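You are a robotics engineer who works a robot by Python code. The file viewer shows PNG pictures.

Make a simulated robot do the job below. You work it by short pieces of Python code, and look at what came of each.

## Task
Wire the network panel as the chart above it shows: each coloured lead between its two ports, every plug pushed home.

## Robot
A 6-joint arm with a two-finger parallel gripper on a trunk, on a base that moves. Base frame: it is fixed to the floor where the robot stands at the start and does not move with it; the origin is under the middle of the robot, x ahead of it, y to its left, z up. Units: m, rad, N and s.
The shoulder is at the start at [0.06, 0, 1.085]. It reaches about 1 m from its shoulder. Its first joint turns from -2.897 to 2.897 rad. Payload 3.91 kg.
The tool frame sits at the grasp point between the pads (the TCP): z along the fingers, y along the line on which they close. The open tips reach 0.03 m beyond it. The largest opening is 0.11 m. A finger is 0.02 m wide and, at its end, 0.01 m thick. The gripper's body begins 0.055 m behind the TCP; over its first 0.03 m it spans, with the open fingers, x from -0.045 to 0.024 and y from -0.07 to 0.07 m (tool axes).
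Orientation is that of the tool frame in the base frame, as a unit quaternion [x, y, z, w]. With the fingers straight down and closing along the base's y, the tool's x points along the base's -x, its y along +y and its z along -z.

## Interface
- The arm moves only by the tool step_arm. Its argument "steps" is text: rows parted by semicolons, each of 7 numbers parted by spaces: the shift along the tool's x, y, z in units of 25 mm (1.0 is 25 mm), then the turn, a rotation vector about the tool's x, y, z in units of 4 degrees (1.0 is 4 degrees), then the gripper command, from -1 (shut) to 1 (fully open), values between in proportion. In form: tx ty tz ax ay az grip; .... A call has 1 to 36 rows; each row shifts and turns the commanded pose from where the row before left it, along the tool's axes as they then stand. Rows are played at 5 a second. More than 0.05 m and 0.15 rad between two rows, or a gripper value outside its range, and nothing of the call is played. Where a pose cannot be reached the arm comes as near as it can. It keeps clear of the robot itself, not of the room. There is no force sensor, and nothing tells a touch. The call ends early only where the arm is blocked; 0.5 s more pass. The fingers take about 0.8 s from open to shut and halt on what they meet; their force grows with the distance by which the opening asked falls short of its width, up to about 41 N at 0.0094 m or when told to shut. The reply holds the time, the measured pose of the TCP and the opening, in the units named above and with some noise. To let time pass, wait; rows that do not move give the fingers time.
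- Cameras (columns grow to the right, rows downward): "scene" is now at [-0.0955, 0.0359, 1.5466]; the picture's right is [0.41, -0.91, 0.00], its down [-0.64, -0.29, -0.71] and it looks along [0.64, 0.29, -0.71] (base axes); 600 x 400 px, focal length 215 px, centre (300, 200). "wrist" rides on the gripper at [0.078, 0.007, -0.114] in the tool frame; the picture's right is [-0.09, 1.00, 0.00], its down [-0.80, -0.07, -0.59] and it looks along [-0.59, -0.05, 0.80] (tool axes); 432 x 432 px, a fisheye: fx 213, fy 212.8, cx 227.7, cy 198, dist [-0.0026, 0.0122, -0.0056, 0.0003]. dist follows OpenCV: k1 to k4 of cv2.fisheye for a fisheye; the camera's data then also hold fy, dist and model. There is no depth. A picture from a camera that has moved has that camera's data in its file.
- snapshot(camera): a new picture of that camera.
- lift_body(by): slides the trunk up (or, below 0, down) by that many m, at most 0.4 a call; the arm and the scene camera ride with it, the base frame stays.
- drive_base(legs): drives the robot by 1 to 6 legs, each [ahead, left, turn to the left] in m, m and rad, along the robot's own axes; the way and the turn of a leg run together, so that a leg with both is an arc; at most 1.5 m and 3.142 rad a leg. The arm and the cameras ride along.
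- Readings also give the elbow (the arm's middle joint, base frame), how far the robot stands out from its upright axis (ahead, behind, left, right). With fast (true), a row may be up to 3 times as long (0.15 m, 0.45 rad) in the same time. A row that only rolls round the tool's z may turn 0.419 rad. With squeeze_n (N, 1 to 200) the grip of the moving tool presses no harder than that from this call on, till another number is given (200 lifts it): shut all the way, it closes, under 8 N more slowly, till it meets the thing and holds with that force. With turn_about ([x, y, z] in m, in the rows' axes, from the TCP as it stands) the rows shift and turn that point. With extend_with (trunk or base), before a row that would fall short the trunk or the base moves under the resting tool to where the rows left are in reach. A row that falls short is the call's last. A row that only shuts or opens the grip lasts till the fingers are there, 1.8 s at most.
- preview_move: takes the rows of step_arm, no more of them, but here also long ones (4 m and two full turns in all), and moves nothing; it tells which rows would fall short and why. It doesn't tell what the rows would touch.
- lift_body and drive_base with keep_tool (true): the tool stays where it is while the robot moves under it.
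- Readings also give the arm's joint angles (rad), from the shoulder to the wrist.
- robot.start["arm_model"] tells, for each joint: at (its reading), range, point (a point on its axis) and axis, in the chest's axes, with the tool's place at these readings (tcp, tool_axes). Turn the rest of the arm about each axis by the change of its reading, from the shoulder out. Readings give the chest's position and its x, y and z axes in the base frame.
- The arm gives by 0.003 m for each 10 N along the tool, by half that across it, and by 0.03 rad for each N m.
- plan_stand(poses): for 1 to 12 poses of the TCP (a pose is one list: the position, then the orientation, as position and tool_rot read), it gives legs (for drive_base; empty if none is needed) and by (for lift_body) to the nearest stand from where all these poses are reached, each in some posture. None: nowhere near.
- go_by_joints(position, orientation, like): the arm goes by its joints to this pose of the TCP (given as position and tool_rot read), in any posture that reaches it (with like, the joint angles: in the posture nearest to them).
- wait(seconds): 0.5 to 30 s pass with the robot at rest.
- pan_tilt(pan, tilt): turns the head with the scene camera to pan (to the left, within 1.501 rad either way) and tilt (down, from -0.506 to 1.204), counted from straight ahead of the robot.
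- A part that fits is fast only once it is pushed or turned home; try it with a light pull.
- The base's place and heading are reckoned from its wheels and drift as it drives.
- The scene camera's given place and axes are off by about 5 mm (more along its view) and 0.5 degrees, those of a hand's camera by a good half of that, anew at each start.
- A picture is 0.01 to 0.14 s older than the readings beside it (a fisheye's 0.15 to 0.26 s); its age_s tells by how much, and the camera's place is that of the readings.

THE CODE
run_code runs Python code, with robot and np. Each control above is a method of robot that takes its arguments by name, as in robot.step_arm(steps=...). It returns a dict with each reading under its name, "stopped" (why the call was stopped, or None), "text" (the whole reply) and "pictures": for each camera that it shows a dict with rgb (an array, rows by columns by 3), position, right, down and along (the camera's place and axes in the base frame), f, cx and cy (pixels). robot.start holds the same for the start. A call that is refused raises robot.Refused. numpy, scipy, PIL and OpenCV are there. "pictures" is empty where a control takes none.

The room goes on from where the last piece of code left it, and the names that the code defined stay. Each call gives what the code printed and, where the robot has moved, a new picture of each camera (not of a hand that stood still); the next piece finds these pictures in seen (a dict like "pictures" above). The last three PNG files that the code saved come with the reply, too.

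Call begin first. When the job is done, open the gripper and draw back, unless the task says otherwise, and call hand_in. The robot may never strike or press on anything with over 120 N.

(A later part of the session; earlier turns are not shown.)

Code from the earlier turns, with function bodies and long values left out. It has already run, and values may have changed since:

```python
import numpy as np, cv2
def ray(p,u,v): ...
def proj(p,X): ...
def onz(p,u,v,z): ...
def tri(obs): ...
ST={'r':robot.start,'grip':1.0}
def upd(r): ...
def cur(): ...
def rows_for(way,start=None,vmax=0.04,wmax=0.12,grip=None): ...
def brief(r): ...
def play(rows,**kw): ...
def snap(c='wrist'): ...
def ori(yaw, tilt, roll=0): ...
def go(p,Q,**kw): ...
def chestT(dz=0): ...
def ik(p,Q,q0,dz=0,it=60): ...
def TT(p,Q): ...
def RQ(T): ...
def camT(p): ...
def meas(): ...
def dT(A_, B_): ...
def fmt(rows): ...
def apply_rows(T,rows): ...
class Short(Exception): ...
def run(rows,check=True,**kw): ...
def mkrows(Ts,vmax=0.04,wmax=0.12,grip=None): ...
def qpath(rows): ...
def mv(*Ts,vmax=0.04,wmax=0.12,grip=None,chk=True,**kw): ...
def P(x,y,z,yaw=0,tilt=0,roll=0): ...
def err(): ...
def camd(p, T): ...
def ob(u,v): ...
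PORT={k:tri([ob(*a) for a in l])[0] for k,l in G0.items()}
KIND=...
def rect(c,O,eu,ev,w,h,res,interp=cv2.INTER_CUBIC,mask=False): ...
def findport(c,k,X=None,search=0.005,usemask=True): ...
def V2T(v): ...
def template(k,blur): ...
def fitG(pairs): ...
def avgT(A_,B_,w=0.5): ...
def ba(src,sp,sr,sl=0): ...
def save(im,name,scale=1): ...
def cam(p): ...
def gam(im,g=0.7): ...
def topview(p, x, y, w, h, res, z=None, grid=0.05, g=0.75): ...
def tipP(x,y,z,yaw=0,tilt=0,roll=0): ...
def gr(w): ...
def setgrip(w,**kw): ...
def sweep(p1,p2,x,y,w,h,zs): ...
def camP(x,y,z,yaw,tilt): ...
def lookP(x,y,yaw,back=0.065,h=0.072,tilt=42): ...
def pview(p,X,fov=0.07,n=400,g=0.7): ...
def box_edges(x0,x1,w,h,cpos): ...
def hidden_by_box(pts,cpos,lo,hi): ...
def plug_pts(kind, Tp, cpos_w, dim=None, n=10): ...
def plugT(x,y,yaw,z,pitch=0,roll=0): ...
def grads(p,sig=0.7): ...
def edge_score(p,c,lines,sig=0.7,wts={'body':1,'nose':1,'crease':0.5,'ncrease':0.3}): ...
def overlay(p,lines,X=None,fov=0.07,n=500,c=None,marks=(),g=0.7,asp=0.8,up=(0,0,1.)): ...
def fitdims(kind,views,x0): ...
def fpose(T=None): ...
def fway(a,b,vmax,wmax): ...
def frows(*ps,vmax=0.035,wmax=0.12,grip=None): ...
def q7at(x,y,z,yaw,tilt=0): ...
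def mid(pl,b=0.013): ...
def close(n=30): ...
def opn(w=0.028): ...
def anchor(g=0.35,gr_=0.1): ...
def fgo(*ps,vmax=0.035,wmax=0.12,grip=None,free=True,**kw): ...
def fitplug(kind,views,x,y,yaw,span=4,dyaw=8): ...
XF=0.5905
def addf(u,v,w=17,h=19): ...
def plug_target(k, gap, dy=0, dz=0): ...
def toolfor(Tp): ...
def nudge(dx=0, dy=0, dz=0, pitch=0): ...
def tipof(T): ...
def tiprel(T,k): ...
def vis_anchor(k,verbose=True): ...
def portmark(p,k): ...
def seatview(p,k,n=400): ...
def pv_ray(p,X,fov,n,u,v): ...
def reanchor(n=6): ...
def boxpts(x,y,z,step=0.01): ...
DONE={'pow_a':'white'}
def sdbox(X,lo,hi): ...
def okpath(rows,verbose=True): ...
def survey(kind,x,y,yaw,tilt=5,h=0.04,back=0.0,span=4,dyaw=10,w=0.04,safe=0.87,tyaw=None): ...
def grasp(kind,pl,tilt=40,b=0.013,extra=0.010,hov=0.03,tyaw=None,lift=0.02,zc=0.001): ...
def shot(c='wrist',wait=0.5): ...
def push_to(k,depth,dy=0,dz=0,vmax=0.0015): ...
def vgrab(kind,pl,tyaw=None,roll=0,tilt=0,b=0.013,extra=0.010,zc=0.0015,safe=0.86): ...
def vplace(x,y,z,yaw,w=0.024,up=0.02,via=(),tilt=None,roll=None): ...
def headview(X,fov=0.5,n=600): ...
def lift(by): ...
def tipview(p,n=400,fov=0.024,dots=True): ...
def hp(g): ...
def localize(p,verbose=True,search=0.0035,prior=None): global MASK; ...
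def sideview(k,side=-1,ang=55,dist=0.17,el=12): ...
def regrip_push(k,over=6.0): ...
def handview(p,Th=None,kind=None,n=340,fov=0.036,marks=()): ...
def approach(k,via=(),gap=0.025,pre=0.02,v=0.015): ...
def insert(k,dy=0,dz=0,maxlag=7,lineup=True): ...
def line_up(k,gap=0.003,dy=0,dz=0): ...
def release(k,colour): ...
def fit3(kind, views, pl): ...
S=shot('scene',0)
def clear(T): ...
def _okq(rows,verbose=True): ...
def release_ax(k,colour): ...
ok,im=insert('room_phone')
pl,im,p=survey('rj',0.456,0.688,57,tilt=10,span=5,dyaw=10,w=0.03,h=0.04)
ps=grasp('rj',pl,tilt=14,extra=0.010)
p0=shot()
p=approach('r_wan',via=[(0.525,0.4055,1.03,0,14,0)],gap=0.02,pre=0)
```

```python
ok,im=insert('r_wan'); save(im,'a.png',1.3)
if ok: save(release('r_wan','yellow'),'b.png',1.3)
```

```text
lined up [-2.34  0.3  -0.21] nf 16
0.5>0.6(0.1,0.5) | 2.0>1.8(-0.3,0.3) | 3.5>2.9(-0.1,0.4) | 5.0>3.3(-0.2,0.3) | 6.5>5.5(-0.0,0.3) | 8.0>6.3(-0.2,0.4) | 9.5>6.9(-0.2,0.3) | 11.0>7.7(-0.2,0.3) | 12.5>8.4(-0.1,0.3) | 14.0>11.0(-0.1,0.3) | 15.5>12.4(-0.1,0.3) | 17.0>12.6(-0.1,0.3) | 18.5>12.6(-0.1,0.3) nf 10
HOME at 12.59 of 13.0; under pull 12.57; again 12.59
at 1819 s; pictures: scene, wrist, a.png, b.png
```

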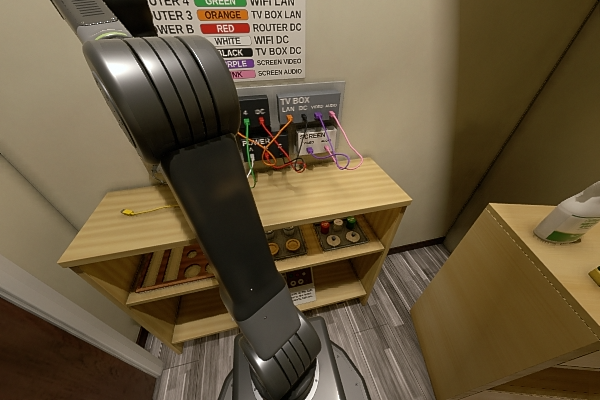

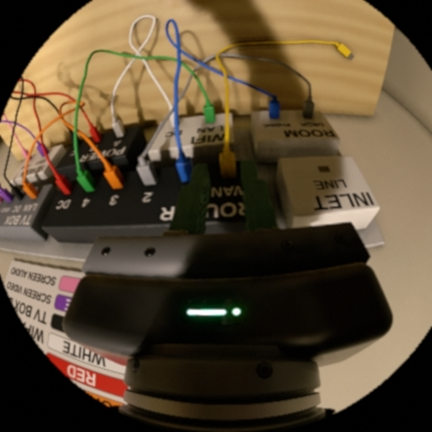

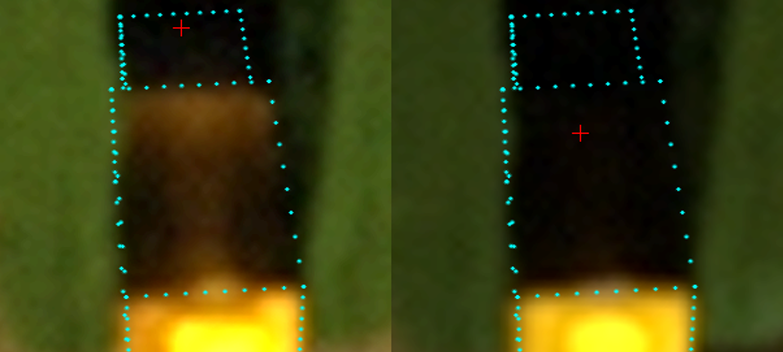

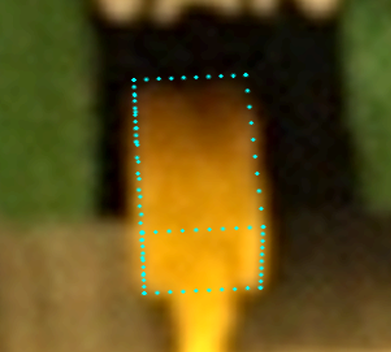

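```python
fgo((0.52,0.44,1.08,0,16,0),(0.48,0.58,1.02,20,12,0),(0.485,0.625,0.92,55,10,0),grip=0.03)
pl,im,p=survey('rj',0.501,0.637,57,tilt=10,span=5,dyaw=10,w=0.03,h=0.04)
save(im,'b.png',1.3)
x,y=mid(pl); print([clear(tipP(x,y,0.803+dz,pl[2],12,0)) for dz in (0,0.015,0.03)])
```

```text
plug [ 0.4987  0.6346 57.7051] score 0.497
[(np.float64(0.004920883091822478), 'fingers'), (np.float64(0.01992088309182249), 'fingers'), (np.float64(0.02800560973120215), 'room_desk')]
at 1824 s; pictures: scene, wrist, b.png
```

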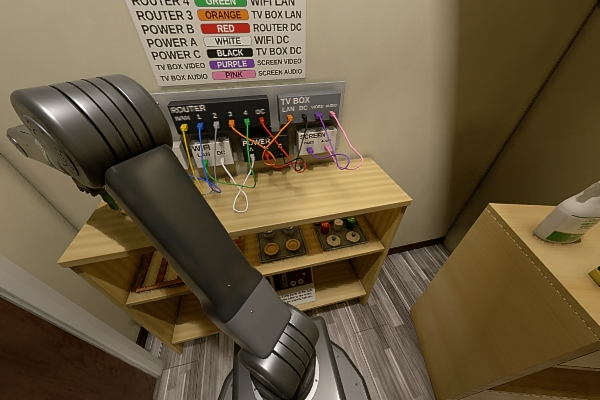

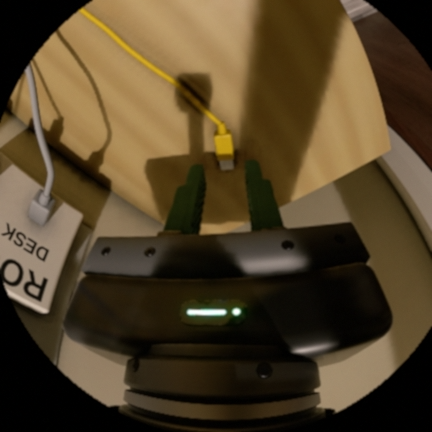

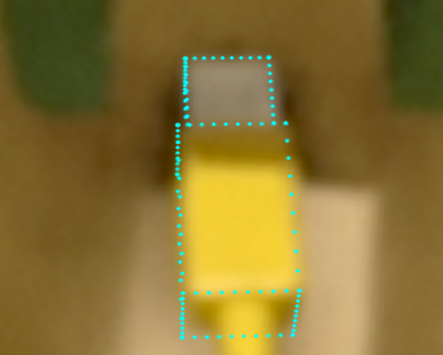

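```python
ps=grasp('rj',pl,tilt=14,extra=0.010)
save(np.hstack([handview(q,n=340,fov=0.05) for q in ps]),'b.png',1.3)
p=approach('inlet',via=[(0.475,0.62,0.90,35,14,0),(0.48,0.56,1.0,5,14,0),(0.51,0.514,1.02,0,14,0)],gap=0.02,pre=0)
save(handview(p,n=400,fov=0.045,marks=portmark(p,'inlet')),'a.png',1)
```

```text
opening 0.014
err at grasp [ 1.4  0.2 -0.6  3.1 -0.1 -0.5]
tip rel port [-20.14  -0.17   0.12]
features 10
at 1835 s; pictures: scene, wrist, b.png, a.png
```

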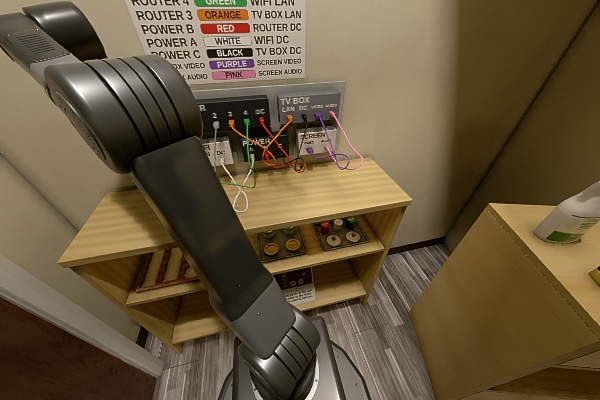

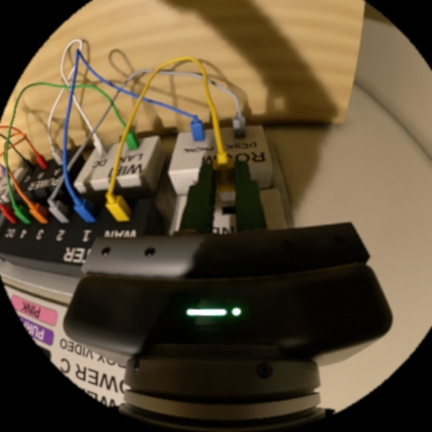

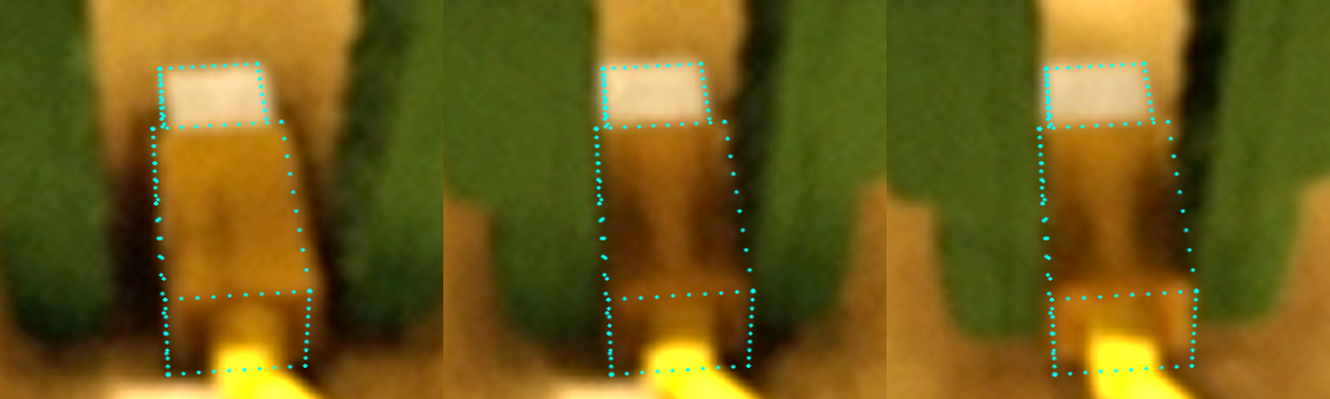

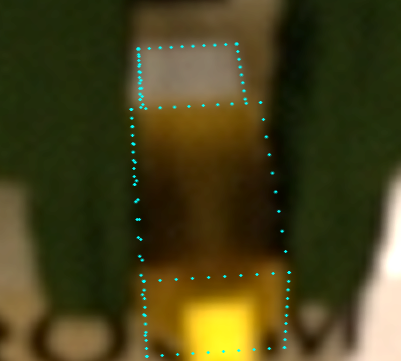

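```python
nudge(0.4,0.2,0.8)
ok,im=insert('inlet'); save(im,'a.png',1.3)
if ok: save(release('inlet','yellow'),'b.png',1.3)
```

```text
lined up [-3.96  0.34  0.26] nf 11
0.5>0.8(0.1,0.3) | 2.0>1.7(-0.0,0.3) | 3.5>2.4(-0.1,0.3) | 5.0>4.9(-0.0,0.4) | 6.5>5.2(0.0,0.4) | 8.0>6.0(0.0,0.4) | 9.5>6.7(0.1,0.4) | 11.0>7.4(0.1,0.3) | 12.5>9.9(0.0,0.2) | 14.0>11.2(-0.1,0.2) | 15.5>11.9(-0.1,0.2) | 17.0>11.5(0.1,0.4) nf 5
HOME at 11.54 of 13.0; under pull 11.65; again 11.88
at 1858 s; pictures: scene, wrist, a.png, b.png
```

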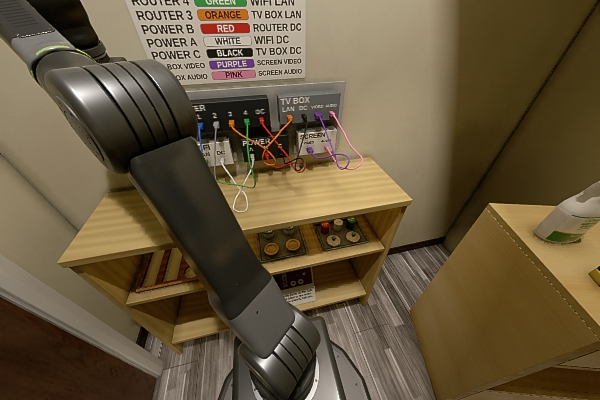

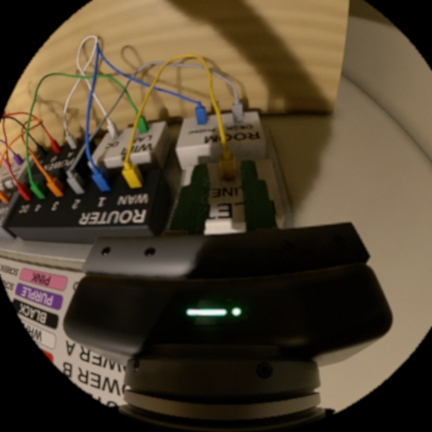

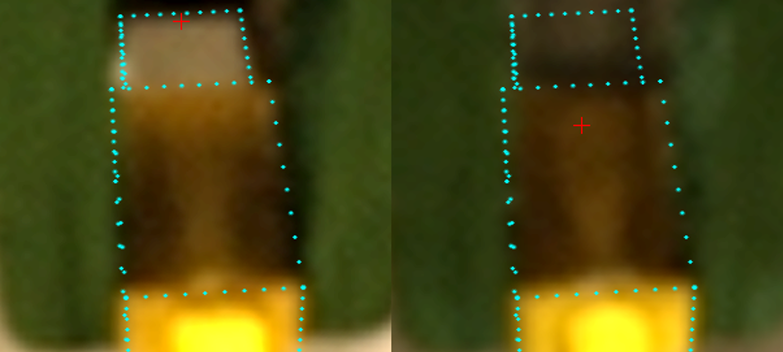

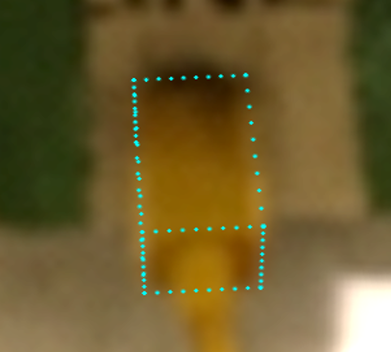

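```python
print(len(DONE),DONE)
views=[]
for y in (0.56,0.46,0.36,0.26,0.16,0.06,-0.04):
    fgo((0.53,y,1.075,0,24,0),grip=0.03); p=shot(); localize(p,False); views.append(p); print(y,p['nf'])
def best(k,off=0.09):
    ys=np.array([cam(p)['position'][1] for p in views]); d=np.abs(np.abs(ys-PORT[k][1])-off); return views[int(d.argmin())]
def tile(k,p):
    Tp=TT([XF,PORT[k][1],PORT[k][2]],np.eye(3))
    im=overlay(p,plug_pts(KIND[k],Tp,cam(p)['position'])[:9],X=Tp[:3,3]-[0.012,0,0],fov=0.055,n=270,g=0.7,asp=0.9).copy()
    cv2.putText(im,k+' '+DONE[k],(3,14),0,0.5,(0,255,0),1); return im
up=sorted([k for k in DONE if PORT[k][2]>0.95],key=lambda k:-PORT[k][1]); lo=sorted([k for k in DONE if PORT[k][2]<0.95],key=lambda k:-PORT[k][1])
def grid(ks,n):
    t=[tile(k,best(k)) for k in ks]
    while len(t)%n: t.append(np.zeros_like(t[0]))
    return np.vstack([np.hstack(t[i:i+n]) for i in range(0,len(t),n)])
save(grid(up,4),'a.png',1.1); save(grid(lo,5),'b.png',1.0)
```

```text
20 {'pow_a': 'white', 'wifi_dc': 'white', 'pow_b': 'red', 'scr_audio': 'pink', 'pow_c': 'black', 'r_dc': 'red', 'tv_dc': 'black', 'scr_video': 'purple', 'tv_video': 'purple', 'tv_audio': 'pink', 'r3': 'orange', 'tv_lan': 'orange', 'room_desk': 'grey', 'r2': 'grey', 'wifi_lan': 'green', 'r4': 'green', 'r1': 'blue', 'room_phone': 'blue', 'r_wan': 'yellow', 'inlet': 'yellow'}
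0.56 15
0.46 22
0.36 22
0.26 31
0.16 28
0.06 14
-0.04 21
at 1870 s; pictures: scene, wrist, a.png, b.png
```

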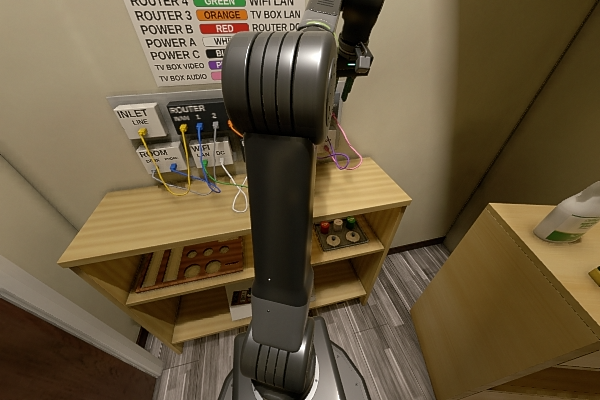

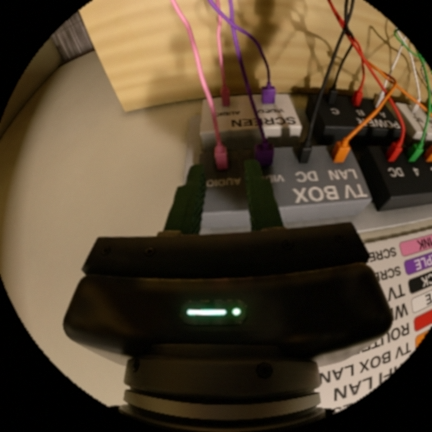

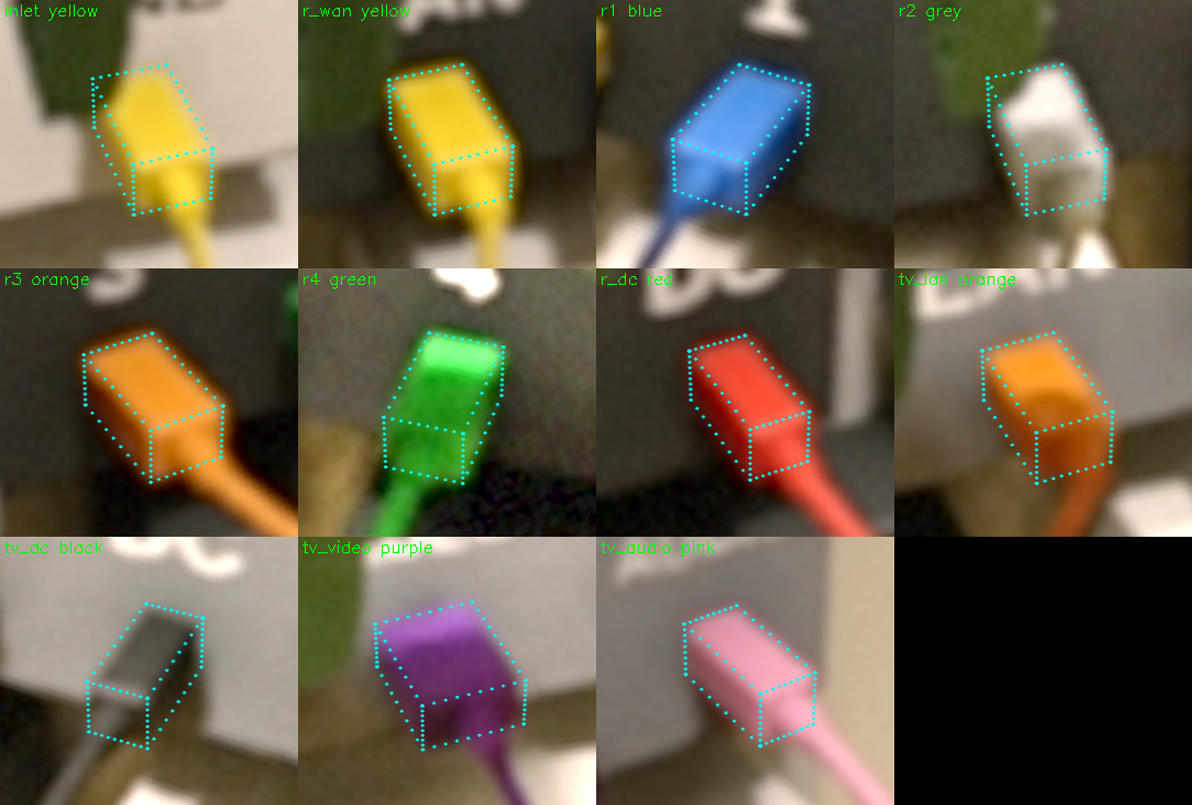

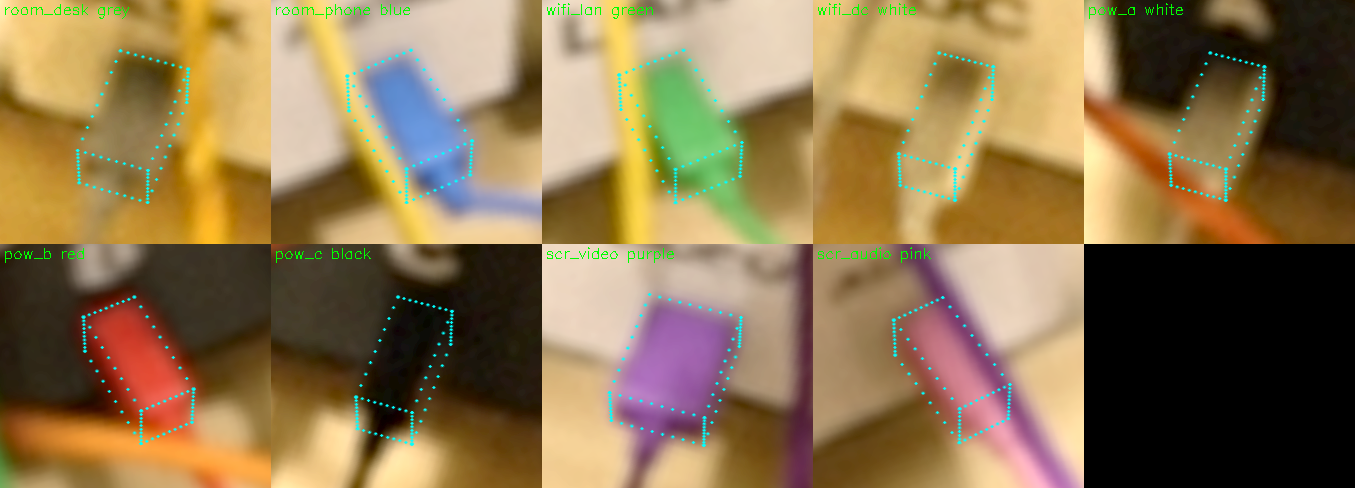

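```python
fgo((0.49,-0.08,1.11,0,28,0),(0.40,-0.25,1.11,0,25,0),(0.27,-0.33,1.11,0,15,0))
opn(0.11)
upd(robot.pan_tilt(pan=0.12,tilt=0.6)); upd(robot.wait(seconds=3))
S=shot('scene',0)
save(pview(S,[0.58,0.24,0.95],fov=0.72,n=1200,g=0.85),'a.png',1)
save(pview(S,[0.64,0.24,1.27],fov=0.62,n=900,g=0.9),'b.png',1)
print(fpose(),ST['r']['opening'])
```

```text
path problem [ 0.5   0.35  0.   -0.37  0.22  1.64 -0.9   0.  ] [ 1.15  0.94  0.    0.74  0.38  2.43 -0.47  0.  ]
Traceback (most recent call last):
  File "code201", line 1, in <module>
    fgo((0.49,-0.08,1.11,0,28,0),(0.40,-0.25,1.11,0,25,0),(0.27,-0.33,1.11,0,15,0))
    ~~~^^^^^^^^^^^^^^^^^^^^^^^^^^^^^^^^^^^^^^^^^^^^^^^^^^^^^^^^^^^^^^^^^^^^^^^^^^^^
  File "code34", line 8, in fgo
    if not okpath(rows): raise Short()
                         ^^^^^^^^^^^^^
Short
at 1870 s; pictures: none, as the robot has not moved
```

```python
fgo((0.50,-0.08,1.10,0,28,0),(0.46,-0.18,1.08,0,28,0),(0.36,-0.22,1.05,0,25,0),(0.30,-0.23,1.04,0,20,0))
opn(0.11)
upd(robot.pan_tilt(pan=0.12,tilt=0.6)); upd(robot.wait(seconds=3))
S=shot('scene',0)
save(pview(S,[0.58,0.24,0.95],fov=0.72,n=1200,g=0.85),'a.png',1)
save(pview(S,[0.64,0.24,1.27],fov=0.62,n=900,g=0.9),'b.png',1)
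print(fpose(),ST['r']['opening'])
```

```text
[ 0.2998 -0.23    1.0402  0.0207 20.0427  0.0432] 0.1098
at 1878 s; pictures: scene, wrist, a.png, b.png
```

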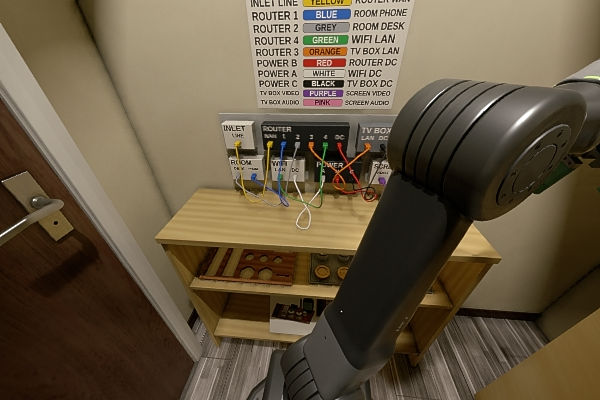

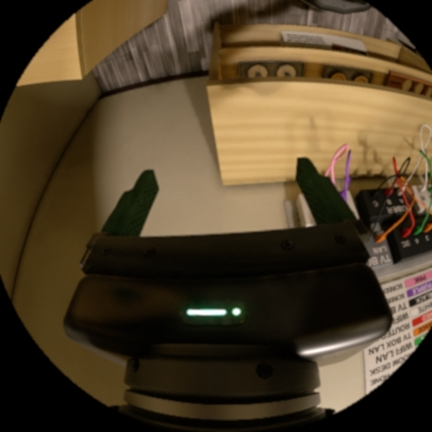

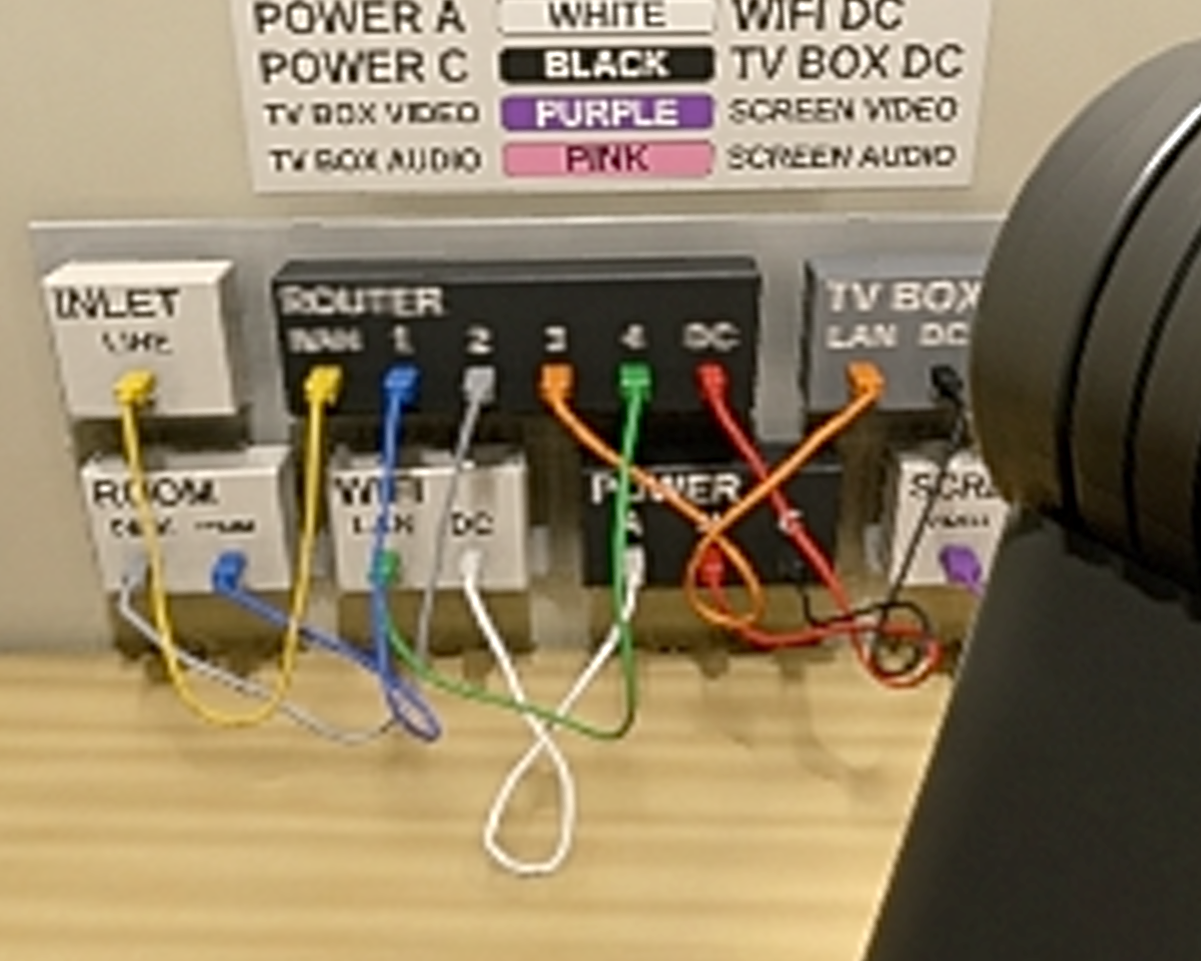

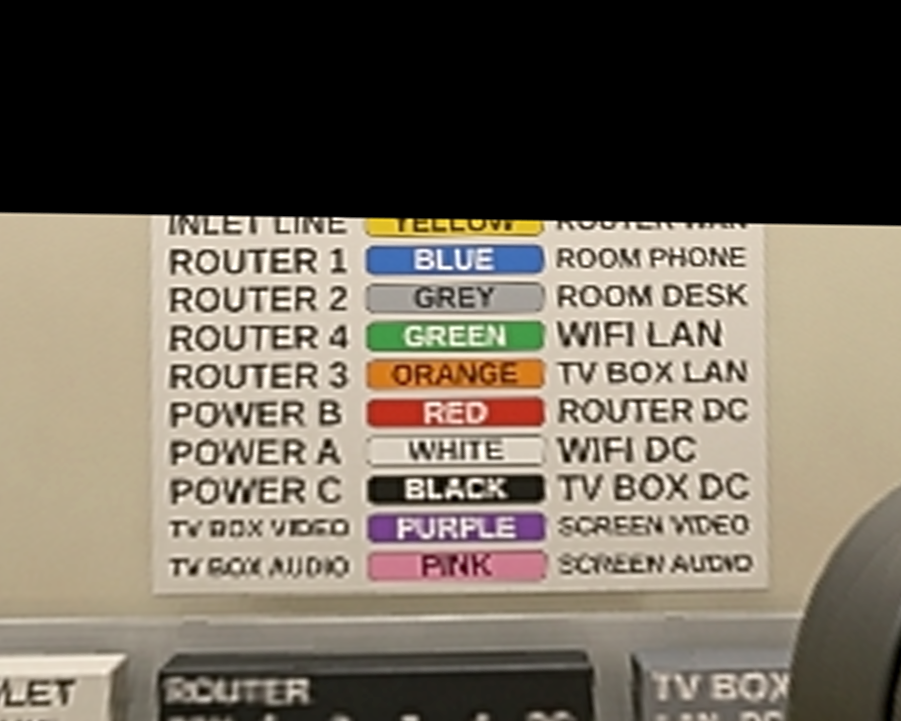

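Request:
hand_in()

```text
Handed in.
```

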